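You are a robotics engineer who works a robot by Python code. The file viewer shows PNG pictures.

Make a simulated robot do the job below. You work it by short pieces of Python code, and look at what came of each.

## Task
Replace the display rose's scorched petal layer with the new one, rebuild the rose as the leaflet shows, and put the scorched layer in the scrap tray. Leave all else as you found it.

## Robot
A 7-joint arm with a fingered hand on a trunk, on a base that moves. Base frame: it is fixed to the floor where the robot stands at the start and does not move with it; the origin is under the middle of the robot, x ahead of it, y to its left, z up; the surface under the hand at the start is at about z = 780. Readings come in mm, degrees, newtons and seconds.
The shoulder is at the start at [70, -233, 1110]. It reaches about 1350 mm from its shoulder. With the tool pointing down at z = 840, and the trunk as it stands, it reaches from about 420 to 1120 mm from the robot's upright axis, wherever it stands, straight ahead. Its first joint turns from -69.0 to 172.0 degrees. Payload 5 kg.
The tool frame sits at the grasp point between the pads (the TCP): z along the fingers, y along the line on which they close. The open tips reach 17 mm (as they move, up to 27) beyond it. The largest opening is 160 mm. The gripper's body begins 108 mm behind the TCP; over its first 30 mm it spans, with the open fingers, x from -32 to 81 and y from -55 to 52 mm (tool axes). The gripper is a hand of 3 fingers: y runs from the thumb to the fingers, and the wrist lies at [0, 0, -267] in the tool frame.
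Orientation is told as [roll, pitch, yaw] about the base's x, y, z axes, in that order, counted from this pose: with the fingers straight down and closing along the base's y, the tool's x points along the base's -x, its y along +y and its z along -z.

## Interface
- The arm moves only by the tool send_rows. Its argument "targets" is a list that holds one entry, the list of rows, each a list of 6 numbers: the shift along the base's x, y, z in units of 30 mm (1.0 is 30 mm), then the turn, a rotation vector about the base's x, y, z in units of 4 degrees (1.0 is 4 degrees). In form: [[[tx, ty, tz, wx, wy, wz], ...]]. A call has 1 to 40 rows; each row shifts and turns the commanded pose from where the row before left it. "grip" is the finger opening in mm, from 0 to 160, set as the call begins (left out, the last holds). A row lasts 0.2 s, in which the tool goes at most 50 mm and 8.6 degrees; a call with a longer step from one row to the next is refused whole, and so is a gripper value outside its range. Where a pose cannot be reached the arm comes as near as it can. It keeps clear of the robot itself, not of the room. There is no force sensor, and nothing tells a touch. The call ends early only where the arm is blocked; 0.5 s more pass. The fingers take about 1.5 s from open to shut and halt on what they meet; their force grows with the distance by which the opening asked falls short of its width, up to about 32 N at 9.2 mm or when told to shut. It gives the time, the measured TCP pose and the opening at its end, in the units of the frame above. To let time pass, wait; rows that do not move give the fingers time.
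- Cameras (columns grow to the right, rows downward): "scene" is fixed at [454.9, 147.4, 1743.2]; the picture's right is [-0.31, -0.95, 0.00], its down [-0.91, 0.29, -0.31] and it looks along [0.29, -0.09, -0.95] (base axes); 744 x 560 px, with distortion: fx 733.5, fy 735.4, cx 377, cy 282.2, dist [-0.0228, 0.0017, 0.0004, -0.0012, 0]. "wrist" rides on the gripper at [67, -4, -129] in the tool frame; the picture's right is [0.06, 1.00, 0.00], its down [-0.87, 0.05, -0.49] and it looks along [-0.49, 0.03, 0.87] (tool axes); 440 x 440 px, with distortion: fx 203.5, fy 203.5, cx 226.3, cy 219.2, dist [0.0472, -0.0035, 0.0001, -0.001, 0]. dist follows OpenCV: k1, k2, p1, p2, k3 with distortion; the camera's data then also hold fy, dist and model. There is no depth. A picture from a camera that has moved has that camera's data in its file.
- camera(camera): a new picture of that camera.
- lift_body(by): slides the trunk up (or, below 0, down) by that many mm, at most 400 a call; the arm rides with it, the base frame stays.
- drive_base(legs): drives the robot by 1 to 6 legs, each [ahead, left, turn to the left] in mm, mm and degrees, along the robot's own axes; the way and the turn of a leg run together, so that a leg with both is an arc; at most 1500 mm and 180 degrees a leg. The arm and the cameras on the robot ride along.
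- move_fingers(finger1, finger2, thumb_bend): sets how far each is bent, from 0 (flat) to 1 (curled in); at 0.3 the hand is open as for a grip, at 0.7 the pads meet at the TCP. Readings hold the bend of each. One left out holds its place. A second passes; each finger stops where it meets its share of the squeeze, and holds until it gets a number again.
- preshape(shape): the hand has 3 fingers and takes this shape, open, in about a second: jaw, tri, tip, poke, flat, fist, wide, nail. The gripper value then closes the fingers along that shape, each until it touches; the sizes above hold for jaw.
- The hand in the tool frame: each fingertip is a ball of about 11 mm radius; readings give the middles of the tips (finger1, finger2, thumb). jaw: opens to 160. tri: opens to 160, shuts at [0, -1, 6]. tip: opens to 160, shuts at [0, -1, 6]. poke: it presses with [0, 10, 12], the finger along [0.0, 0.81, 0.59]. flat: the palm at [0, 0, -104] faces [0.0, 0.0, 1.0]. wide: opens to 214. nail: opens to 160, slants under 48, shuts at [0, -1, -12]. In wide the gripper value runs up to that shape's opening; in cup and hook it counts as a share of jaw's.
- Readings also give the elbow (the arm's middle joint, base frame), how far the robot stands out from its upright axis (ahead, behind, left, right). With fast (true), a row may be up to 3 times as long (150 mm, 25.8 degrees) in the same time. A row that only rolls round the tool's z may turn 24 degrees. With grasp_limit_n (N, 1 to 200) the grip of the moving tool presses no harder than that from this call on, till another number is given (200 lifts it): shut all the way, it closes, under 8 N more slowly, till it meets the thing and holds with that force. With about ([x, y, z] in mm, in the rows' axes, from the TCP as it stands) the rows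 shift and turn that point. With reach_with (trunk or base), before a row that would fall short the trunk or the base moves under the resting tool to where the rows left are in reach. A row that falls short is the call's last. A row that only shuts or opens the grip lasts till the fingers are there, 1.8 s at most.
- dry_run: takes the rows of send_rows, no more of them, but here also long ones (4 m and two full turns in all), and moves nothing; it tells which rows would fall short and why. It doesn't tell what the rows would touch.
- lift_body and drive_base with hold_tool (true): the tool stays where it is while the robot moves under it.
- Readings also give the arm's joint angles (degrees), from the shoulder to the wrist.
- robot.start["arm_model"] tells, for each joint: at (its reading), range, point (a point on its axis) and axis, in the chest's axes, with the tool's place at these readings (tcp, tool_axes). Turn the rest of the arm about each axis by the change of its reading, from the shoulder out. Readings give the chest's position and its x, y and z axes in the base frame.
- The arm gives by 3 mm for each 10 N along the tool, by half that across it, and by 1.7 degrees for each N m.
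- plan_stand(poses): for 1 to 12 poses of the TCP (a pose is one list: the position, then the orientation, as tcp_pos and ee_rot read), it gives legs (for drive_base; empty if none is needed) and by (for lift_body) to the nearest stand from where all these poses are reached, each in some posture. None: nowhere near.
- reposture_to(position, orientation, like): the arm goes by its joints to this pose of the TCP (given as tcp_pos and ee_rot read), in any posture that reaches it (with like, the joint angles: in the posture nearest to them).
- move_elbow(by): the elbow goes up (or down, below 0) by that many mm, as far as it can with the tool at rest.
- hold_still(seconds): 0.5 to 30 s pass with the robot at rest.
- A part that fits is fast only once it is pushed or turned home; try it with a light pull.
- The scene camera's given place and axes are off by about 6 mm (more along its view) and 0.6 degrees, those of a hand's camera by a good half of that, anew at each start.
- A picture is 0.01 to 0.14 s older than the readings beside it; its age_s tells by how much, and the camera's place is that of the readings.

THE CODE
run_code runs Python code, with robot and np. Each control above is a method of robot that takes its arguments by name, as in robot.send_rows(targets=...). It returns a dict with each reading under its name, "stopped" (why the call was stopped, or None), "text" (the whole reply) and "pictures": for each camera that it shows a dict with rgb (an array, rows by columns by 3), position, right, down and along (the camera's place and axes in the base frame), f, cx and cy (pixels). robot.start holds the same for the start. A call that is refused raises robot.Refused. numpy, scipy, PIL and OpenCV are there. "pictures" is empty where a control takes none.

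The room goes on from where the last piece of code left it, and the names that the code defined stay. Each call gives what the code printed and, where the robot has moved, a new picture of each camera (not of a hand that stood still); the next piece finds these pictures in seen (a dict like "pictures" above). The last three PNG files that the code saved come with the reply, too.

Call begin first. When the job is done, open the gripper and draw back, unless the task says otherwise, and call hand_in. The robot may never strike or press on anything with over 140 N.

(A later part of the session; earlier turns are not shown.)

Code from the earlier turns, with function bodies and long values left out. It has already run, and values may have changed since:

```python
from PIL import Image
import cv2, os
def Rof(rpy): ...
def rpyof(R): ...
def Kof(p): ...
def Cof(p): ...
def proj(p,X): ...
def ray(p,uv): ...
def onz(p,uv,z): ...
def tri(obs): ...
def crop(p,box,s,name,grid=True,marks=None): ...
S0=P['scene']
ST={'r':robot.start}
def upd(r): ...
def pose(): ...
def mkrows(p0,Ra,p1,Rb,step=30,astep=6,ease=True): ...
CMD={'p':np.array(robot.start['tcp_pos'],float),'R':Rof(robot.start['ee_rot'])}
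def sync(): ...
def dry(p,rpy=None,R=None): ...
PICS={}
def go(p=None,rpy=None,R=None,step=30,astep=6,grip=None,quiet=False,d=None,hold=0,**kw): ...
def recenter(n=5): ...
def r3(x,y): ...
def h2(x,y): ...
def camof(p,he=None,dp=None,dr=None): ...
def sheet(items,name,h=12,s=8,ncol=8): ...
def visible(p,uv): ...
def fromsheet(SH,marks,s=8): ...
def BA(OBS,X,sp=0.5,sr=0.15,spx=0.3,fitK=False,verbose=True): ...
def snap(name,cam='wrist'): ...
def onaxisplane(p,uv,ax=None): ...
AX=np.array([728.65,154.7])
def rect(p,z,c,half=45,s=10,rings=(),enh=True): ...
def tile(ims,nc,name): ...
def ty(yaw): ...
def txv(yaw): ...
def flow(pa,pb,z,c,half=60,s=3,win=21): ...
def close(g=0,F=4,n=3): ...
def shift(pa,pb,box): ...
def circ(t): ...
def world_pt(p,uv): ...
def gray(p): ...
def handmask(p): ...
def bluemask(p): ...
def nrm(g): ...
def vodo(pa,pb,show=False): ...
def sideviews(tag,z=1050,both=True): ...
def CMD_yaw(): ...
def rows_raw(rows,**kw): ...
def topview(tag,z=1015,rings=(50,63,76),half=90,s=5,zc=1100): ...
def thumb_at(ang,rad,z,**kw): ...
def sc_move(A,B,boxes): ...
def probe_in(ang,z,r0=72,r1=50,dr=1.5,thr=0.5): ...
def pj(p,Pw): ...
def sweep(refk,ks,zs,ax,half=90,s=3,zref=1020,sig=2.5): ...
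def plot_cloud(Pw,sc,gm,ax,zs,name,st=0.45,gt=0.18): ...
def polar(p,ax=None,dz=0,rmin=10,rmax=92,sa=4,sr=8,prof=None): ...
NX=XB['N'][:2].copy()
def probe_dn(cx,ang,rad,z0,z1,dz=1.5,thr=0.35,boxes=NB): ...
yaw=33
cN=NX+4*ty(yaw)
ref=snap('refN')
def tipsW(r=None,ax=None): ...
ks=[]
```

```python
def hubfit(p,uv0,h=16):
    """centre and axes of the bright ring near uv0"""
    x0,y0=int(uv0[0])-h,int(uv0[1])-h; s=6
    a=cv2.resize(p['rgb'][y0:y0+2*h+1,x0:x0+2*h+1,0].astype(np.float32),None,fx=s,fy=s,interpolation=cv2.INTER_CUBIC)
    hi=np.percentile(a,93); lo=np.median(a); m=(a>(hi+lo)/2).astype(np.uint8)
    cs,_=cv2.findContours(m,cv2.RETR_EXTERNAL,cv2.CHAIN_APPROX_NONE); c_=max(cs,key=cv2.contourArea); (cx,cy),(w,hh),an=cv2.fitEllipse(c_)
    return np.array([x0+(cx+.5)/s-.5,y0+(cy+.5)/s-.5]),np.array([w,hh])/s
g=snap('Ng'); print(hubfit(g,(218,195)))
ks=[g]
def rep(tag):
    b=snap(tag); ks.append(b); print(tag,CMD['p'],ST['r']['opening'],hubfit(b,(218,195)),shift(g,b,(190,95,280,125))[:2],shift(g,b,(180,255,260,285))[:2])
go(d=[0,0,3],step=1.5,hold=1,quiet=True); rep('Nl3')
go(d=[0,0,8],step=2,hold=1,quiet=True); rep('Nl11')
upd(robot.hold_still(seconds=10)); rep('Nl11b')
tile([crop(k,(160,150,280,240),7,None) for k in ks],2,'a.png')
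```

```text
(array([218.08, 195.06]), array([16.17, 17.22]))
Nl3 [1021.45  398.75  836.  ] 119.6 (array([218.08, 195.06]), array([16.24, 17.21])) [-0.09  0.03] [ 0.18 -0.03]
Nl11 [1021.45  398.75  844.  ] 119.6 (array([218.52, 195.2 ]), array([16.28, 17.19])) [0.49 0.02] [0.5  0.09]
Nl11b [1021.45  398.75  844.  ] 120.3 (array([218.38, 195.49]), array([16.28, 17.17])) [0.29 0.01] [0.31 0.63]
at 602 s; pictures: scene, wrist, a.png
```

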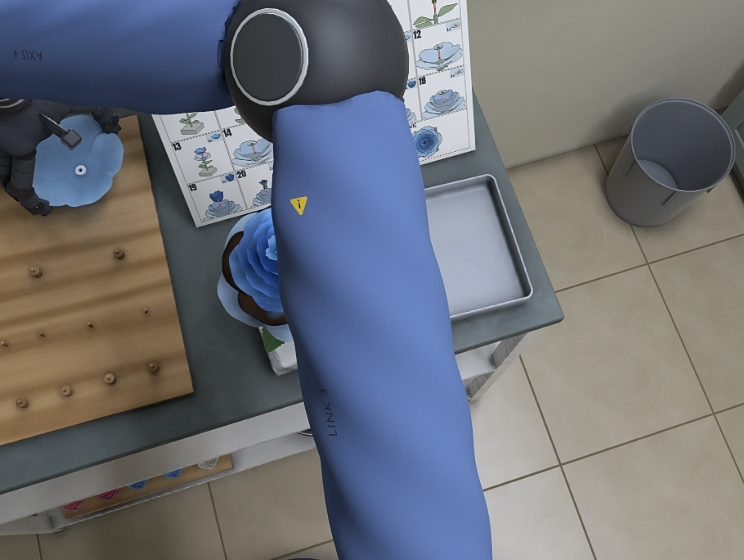

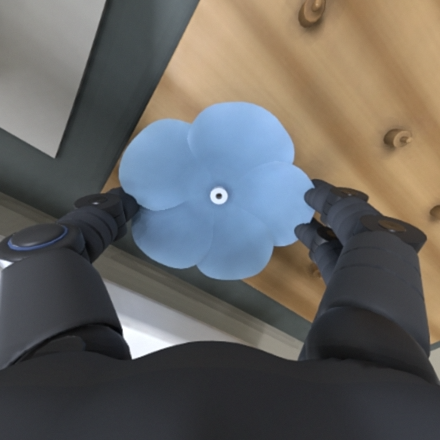

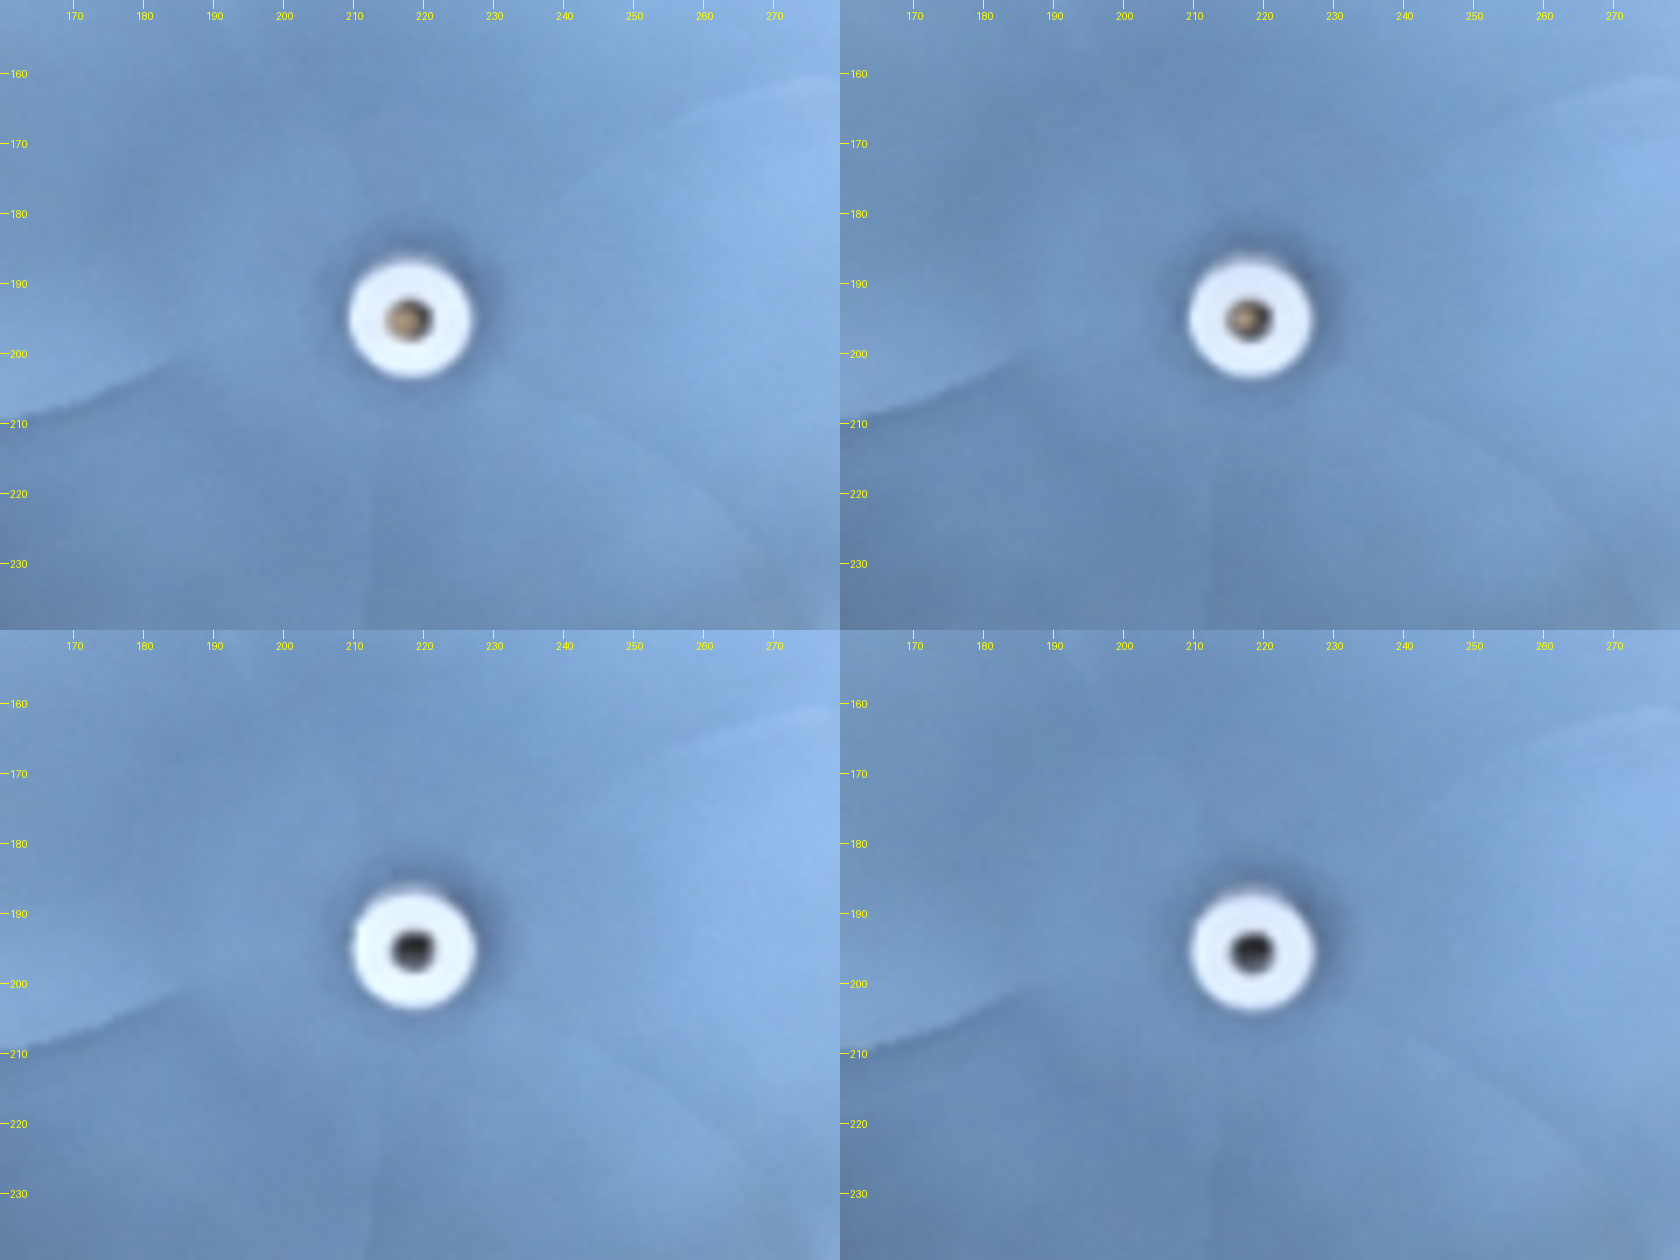

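```python
print(hubfit(PICS['refN'],(218,195)))
ks=[]
go(d=[*(-1.0*ty(33)),0],quiet=True)
go(d=[0,0,-6],step=1.5,hold=1,quiet=True); rep('Nd1')
go(d=[0,0,-5],step=1.5,hold=1,quiet=True); rep('Nd2')
go(grip=150,hold=4,quiet=True); rep('Nd3')
go(d=[0,0,60],step=10,quiet=True)
tile([crop(k,(160,150,280,240),5,None) for k in ks],3,'a.png')
```

```text
(array([216.76, 195.28]), array([16.23, 17.3 ]))
Nd1 [1021.99  397.91  838.  ] 120.3 (array([218.38, 195.47]), array([16.31, 17.18])) [0.35 0.05] [0.35 0.66]
Nd2 [1021.99  397.91  833.  ] 120.3 (array([218.39, 195.47]), array([16.33, 17.12])) [0.31 0.09] [0.3  0.74]
Nd3 [1021.99  397.91  833.  ] 149.0 (array([218.01, 195.28]), array([16.29, 17.11])) [-1.28  0.11] [-0.61  0.27]
at 608 s; pictures: scene, wrist, a.png
```

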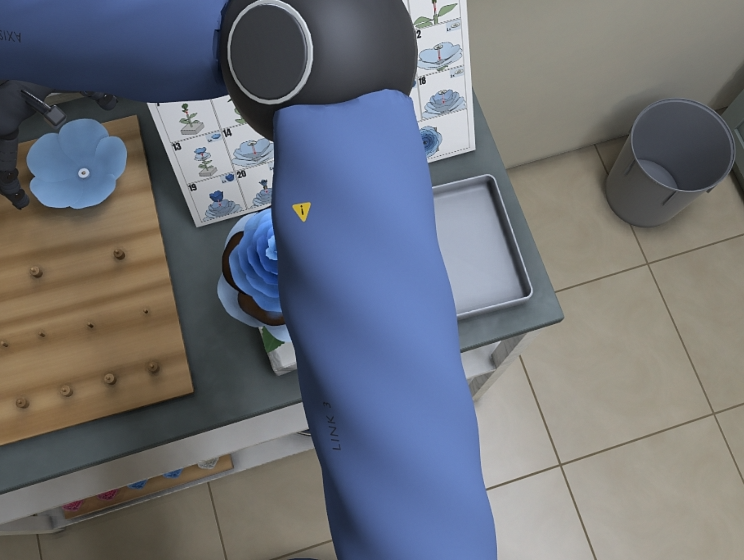

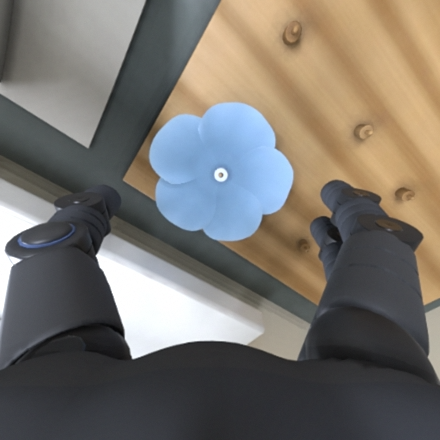

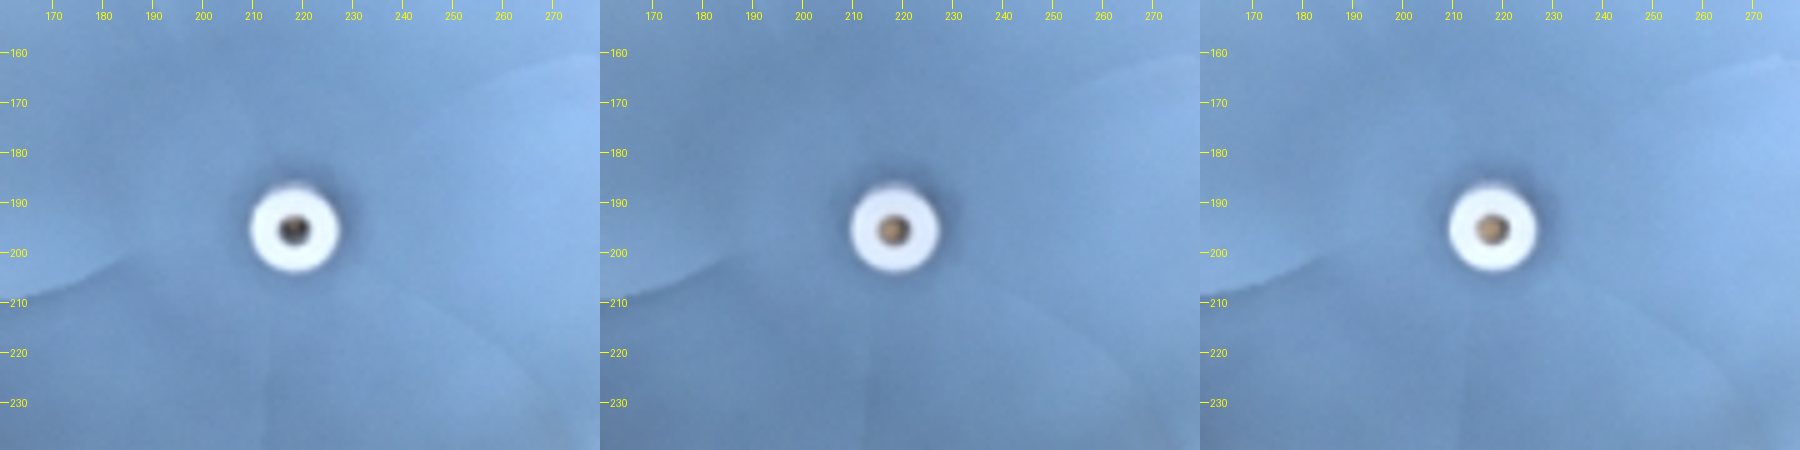

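```python
go([1000,420,1130],[0,0,0],quiet=True)
go([790,155,1130],[0,0,0],quiet=True)
go([790,155,1110],hold=2,quiet=True); a=snap('tc_h'); polar(a).save('a.png')
```

```text
at 616 s; pictures: scene, wrist, a.png
```

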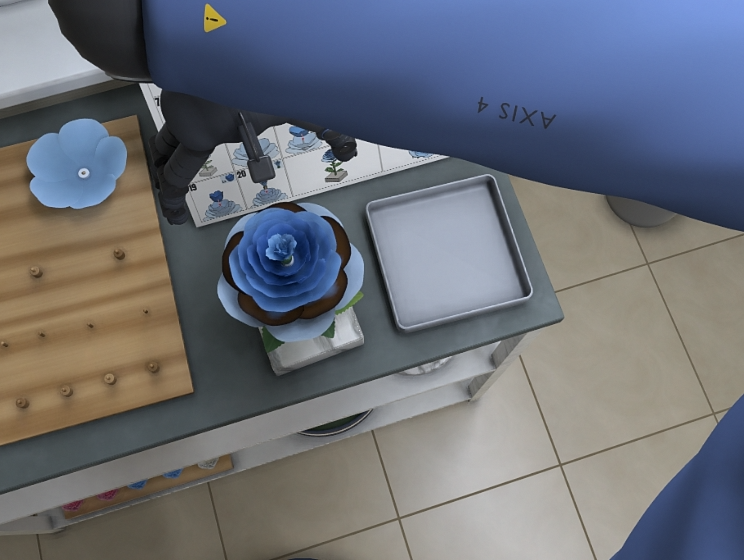

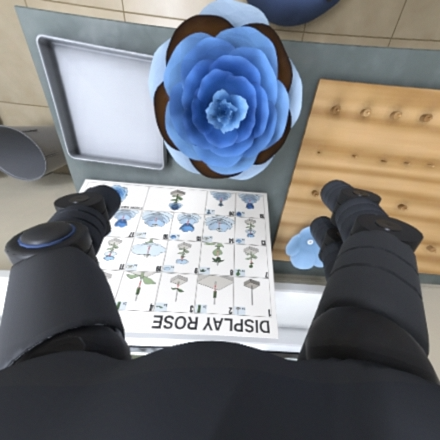

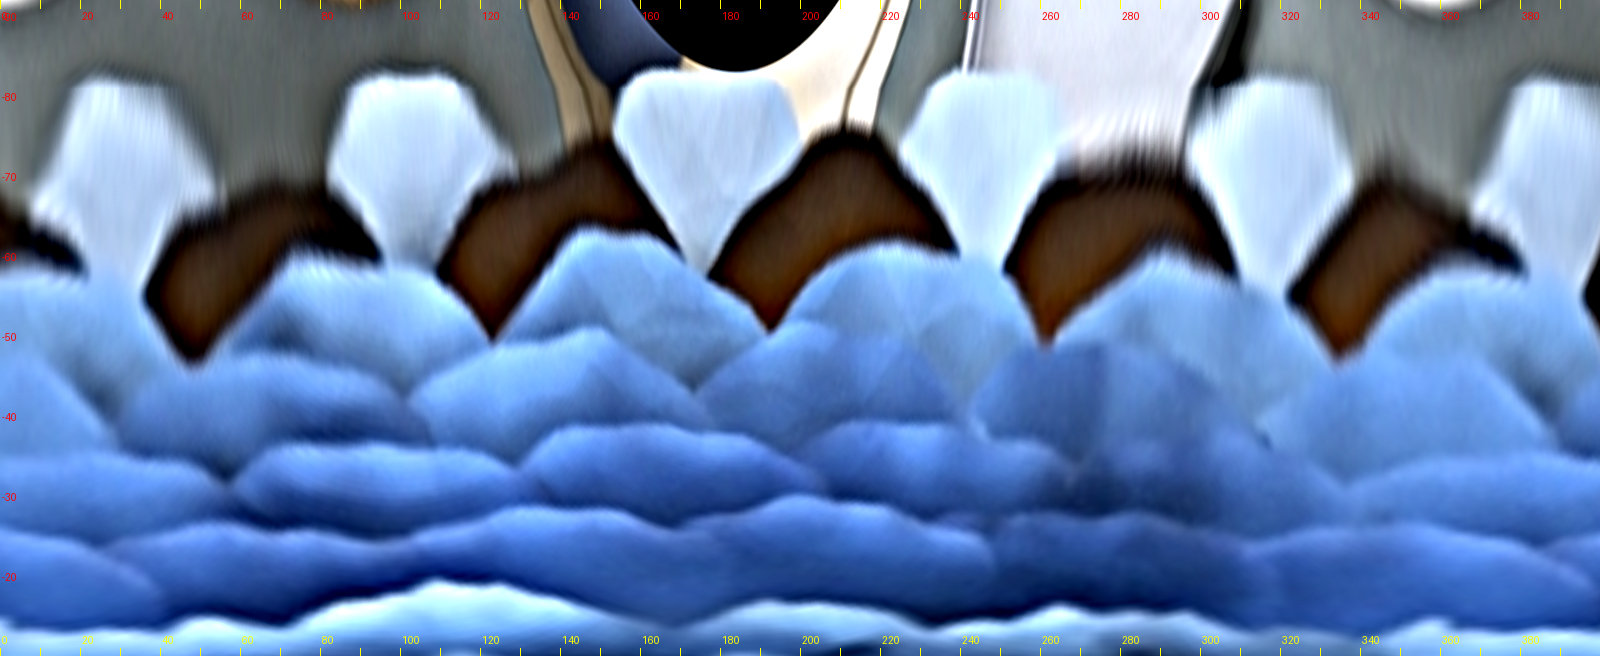

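```python
go([740,155,1110],grip=130,grasp_limit_n=200,hold=4,quiet=True)
TH=np.array([0,-76.5,5.0])
def probe_in(ang,z,boxes,r0=74,r1=57,dr=1.2,thr=0.35):
    thumb_at(ang,r0,max(z,1050),step=15,astep=8,quiet=True)
    thumb_at(ang,r0,z,step=8,hold=1,quiet=True); A=snap('spA','scene'); out=[]; hit=None
    for rad in np.arange(r0-dr,r1,-dr):
        thumb_at(ang,rad,z,step=5,hold=0,quiet=True); B=snap('spB','scene'); m=sc_move(A,B,boxes); out.append((round(rad,1),np.round(np.hypot(*m.T),2)))
        if np.hypot(*m.T).max()>thr: hit=rad; break
    w=snap('wB')
    print(ang,z,'hit',hit,'last:',out[-3:]); thumb_at(ang,r0,z,step=5,quiet=True); thumb_at(ang,r0,1050,step=10,quiet=True); return w
thumb_at(263.6,74,1110,astep=8,quiet=True); thumb_at(263.6,74,1050,step=15,quiet=True)
S=snap('sp','scene'); crop(S,(200,190,380,360),5,'b.png')
```

```text
at 619 s; pictures: scene, wrist, b.png
```

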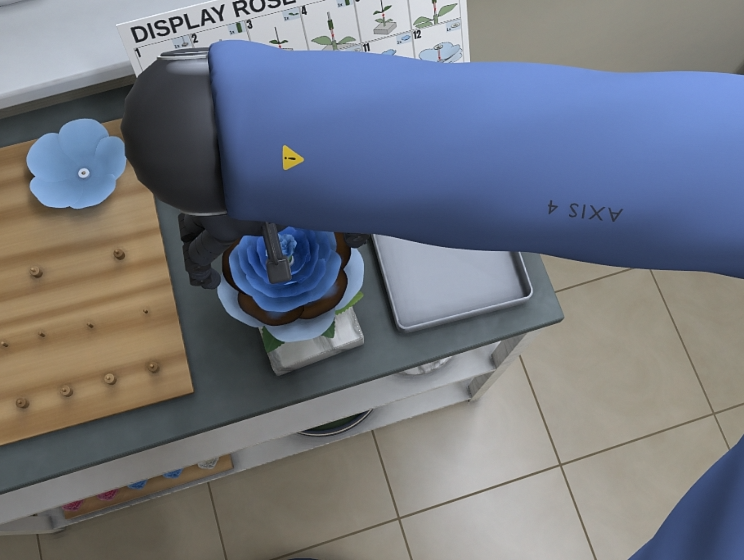

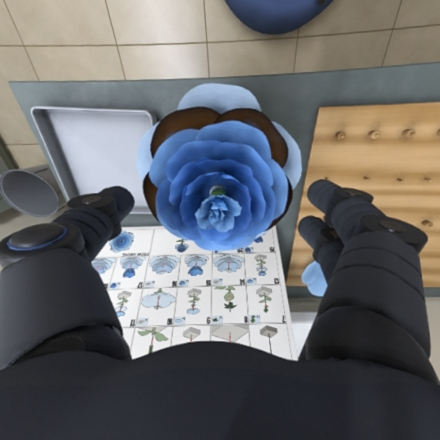

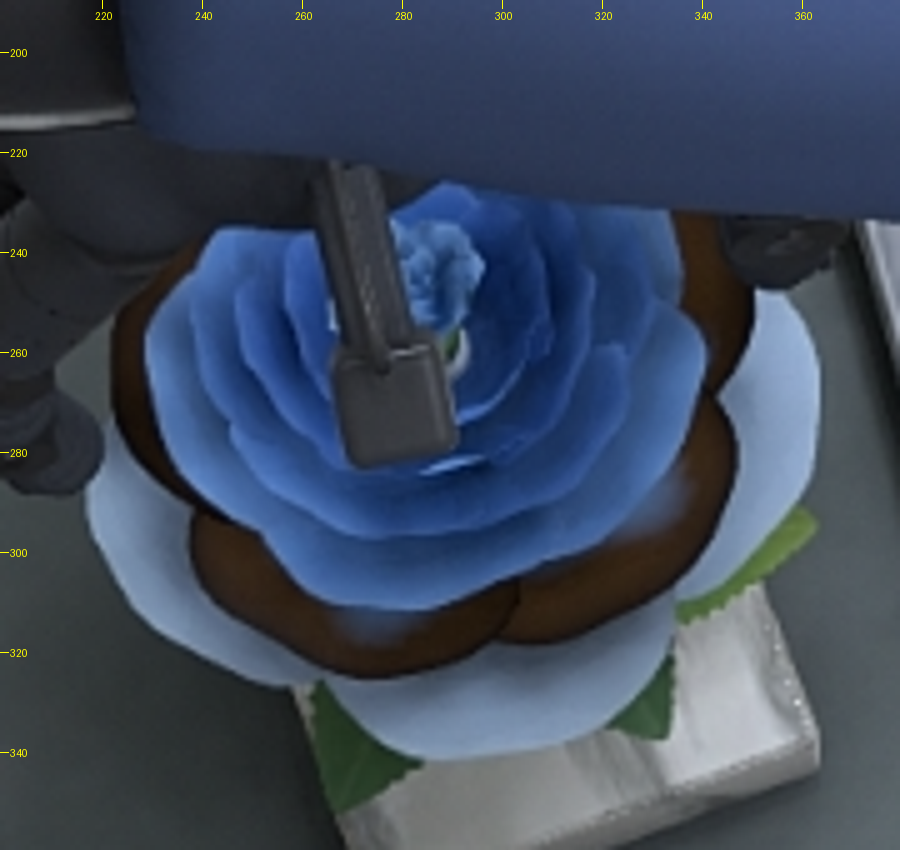

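```python
BX=[(254,299,298,314),(306,284,334,303),(290,313,316,324)]
w1=probe_in(263.6,1026.5,BX)
w2=probe_in(290,1026.5,[(272,302,300,314),(306,284,334,303),(290,313,316,324)])
tile([crop(k,(100,150,220,260),7,None) for k in [w1,w2]],2,'a.png')
```

```text
263.6 1026.5 hit 63.199999999999974 last: [(np.float64(65.6), array([0.02, 0.24, 0.04])), (np.float64(64.4), array([0.02, 0.33, 0.1 ])), (np.float64(63.2), array([0.02, 0.38, 0.12]))]
290 1026.5 hit 63.199999999999974 last: [(np.float64(65.6), array([0.1 , 0.28, 0.06])), (np.float64(64.4), array([0.11, 0.33, 0.05])), (np.float64(63.2), array([0.3 , 0.46, 0.11]))]
at 636 s; pictures: scene, wrist, a.png
```

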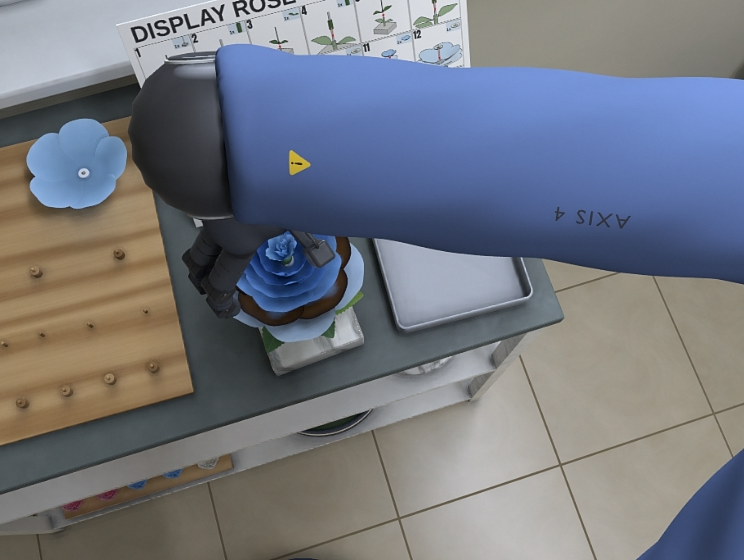

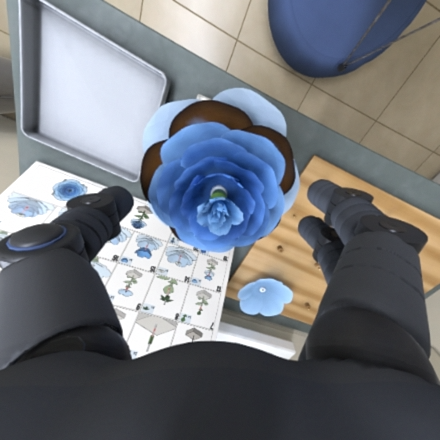

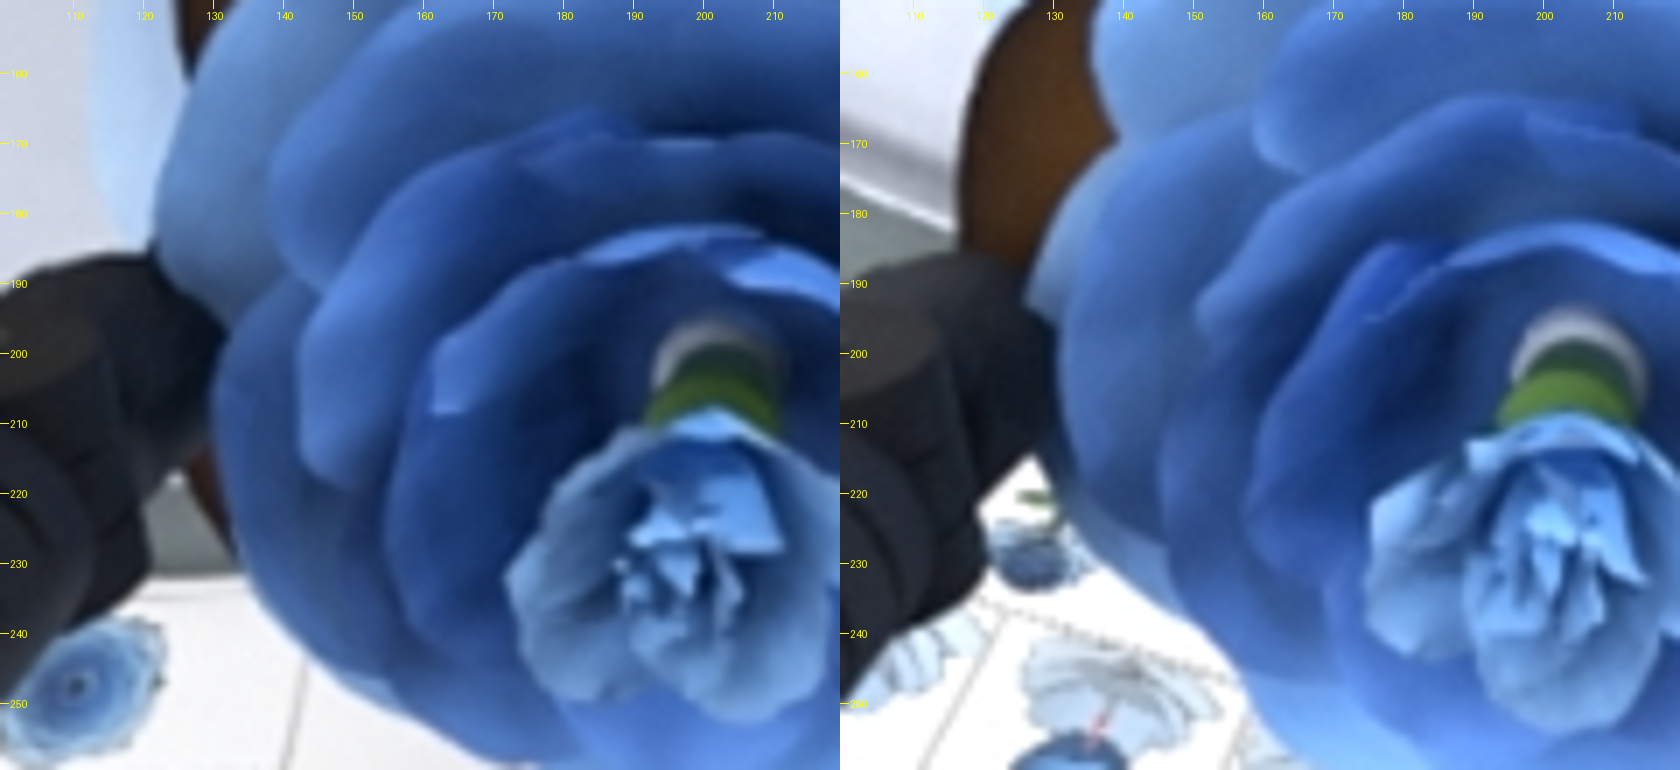

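```python
import inspect
print(list(PICS.keys()))
a=snap('now'); s_=snap('now_s','scene')
Image.fromarray(a['rgb']).resize((880,880),Image.BICUBIC).save('a.png')
Image.fromarray(s_['rgb']).resize((1488,1120),Image.BICUBIC).save('b.png')
```

```text
['r0', 'r1', 'r2', 'r3', 's0', 's1', 's2', 's3', 'scene1', 's4', 'l0', 'l1', 'l2', 'scene2', 'b00', 'b0', 'b01', 'f0', 'b1', 'h_jaw_48', 'h_jaw_15', 'h_tri_48', 'h_tri_15', 'h_tip_48', 'h_tip_15', 'h_nail_48', 'h_nail_15', 'p0', 'p1', 'p2', 'p3', 'p4', 'p5', 'p6', 'p7', 'p8', 'c0', 'c1', 'c2', 'c3', 'c4', 'c5', 'c6', 't0', 't270', 't90', 't180', 'tc', 'u90', 'v90', 'u0', 'u280', 'v280', 'side_jaw_130', 'side_jaw_80', 'side_jaw_50', 'side_jaw_28', 'side_nail_48', 'side_nail_25', 'bud_d1076', 'bud_d1072', 'bud_d1070', 'bud_d1068', 'bud_g', 'bud_l0', 'bud_l1', 'bud_l2', 'bud_d', 'bud_g2', 'sc_g2', 'bud_m0', 'bud_m1', 'bud_m2', 'bud_o', 'tc_b', 'u90_b', 'v90_b', 'pr1079', 'pr1076.5', 'pr1074', 'pr1071.5', 'pr1069.5', 'ref', 'tmp', 'g', 'x0', 'x1', 'x2', 'x3', 'x4', 'x5', 'x6', 'g2', 'tw1', 'after1', 'tc_c', 'sc3', 'u90_c', 'v90_c', 'u0_c', 'u280_c', 'v280_c', 'a0', 'a1', 'a2', 'a3', 'a4', 'tc_d', 'sc4', 'L3p1026', 'L3p1022', 'L3p1018.5', 'tc_e', 'sp', 'spA', 'wA', 'spB', 'wB', 'now', 'tc_f', 'v90_f', 'w90_f', 'sg', 'y0', 'y1', 'y2', 'sl', 'y3', 'y4', 'u90_g', 'v90_g', 'tc_g', 'd1070', 'd1068', 'd1066', 'n0', 'nc', 'n280', 'n60', 'refN', 'Ng134', 'Ng128', 'Ng122', 'Ng117', 'NF3', 'NF4.5', 'Ng', 'Nl3', 'Nl11', 'Nl11b', 'Nd1', 'Nd2', 'Nd3', 'tc_h']
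at 636 s; pictures: a.png, b.png
```

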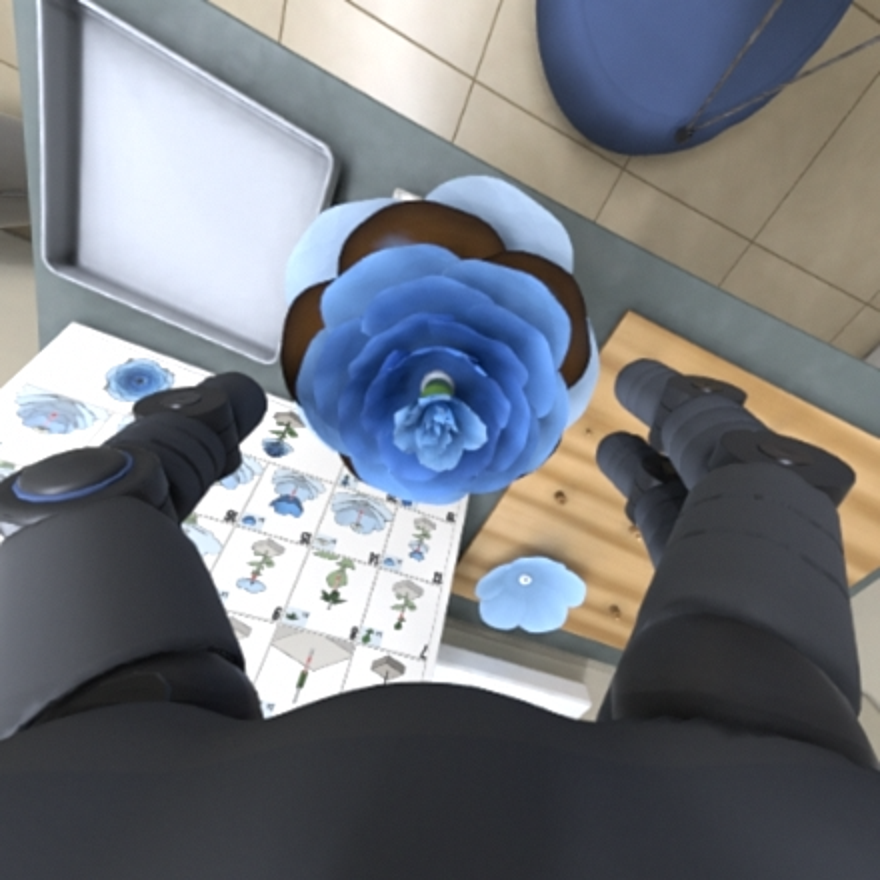

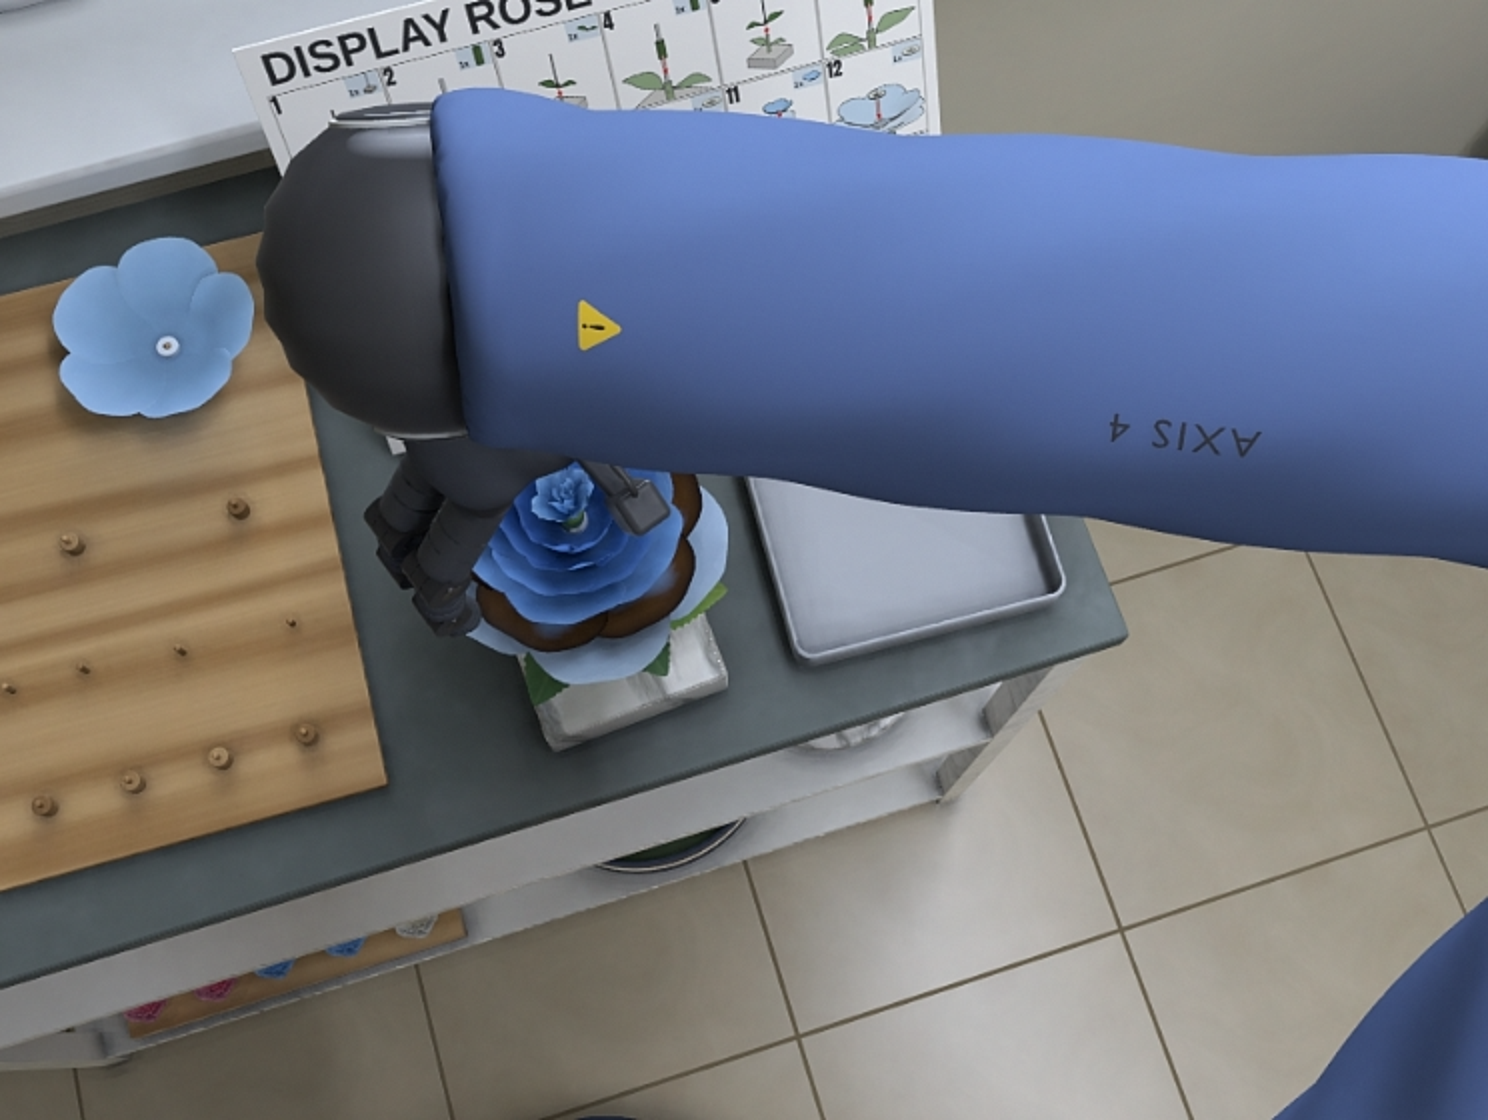

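```python
tile([Image.fromarray(PICS[k]['rgb']).resize((880,880),Image.BICUBIC) for k in ['l0','l1','l2','v90_g']],2,'a.png')
tile([Image.fromarray(PICS[k]['rgb']).resize((660,660),Image.BICUBIC) for k in ['u90','v90','u0','u280','v280','tc']],3,'b.png')
Image.fromarray(S0['rgb'] if isinstance(S0,dict) else S0).resize((1488,1120),Image.BICUBIC).save('c.png')
```

```text
at 636 s; pictures: a.png, b.png, c.png
```

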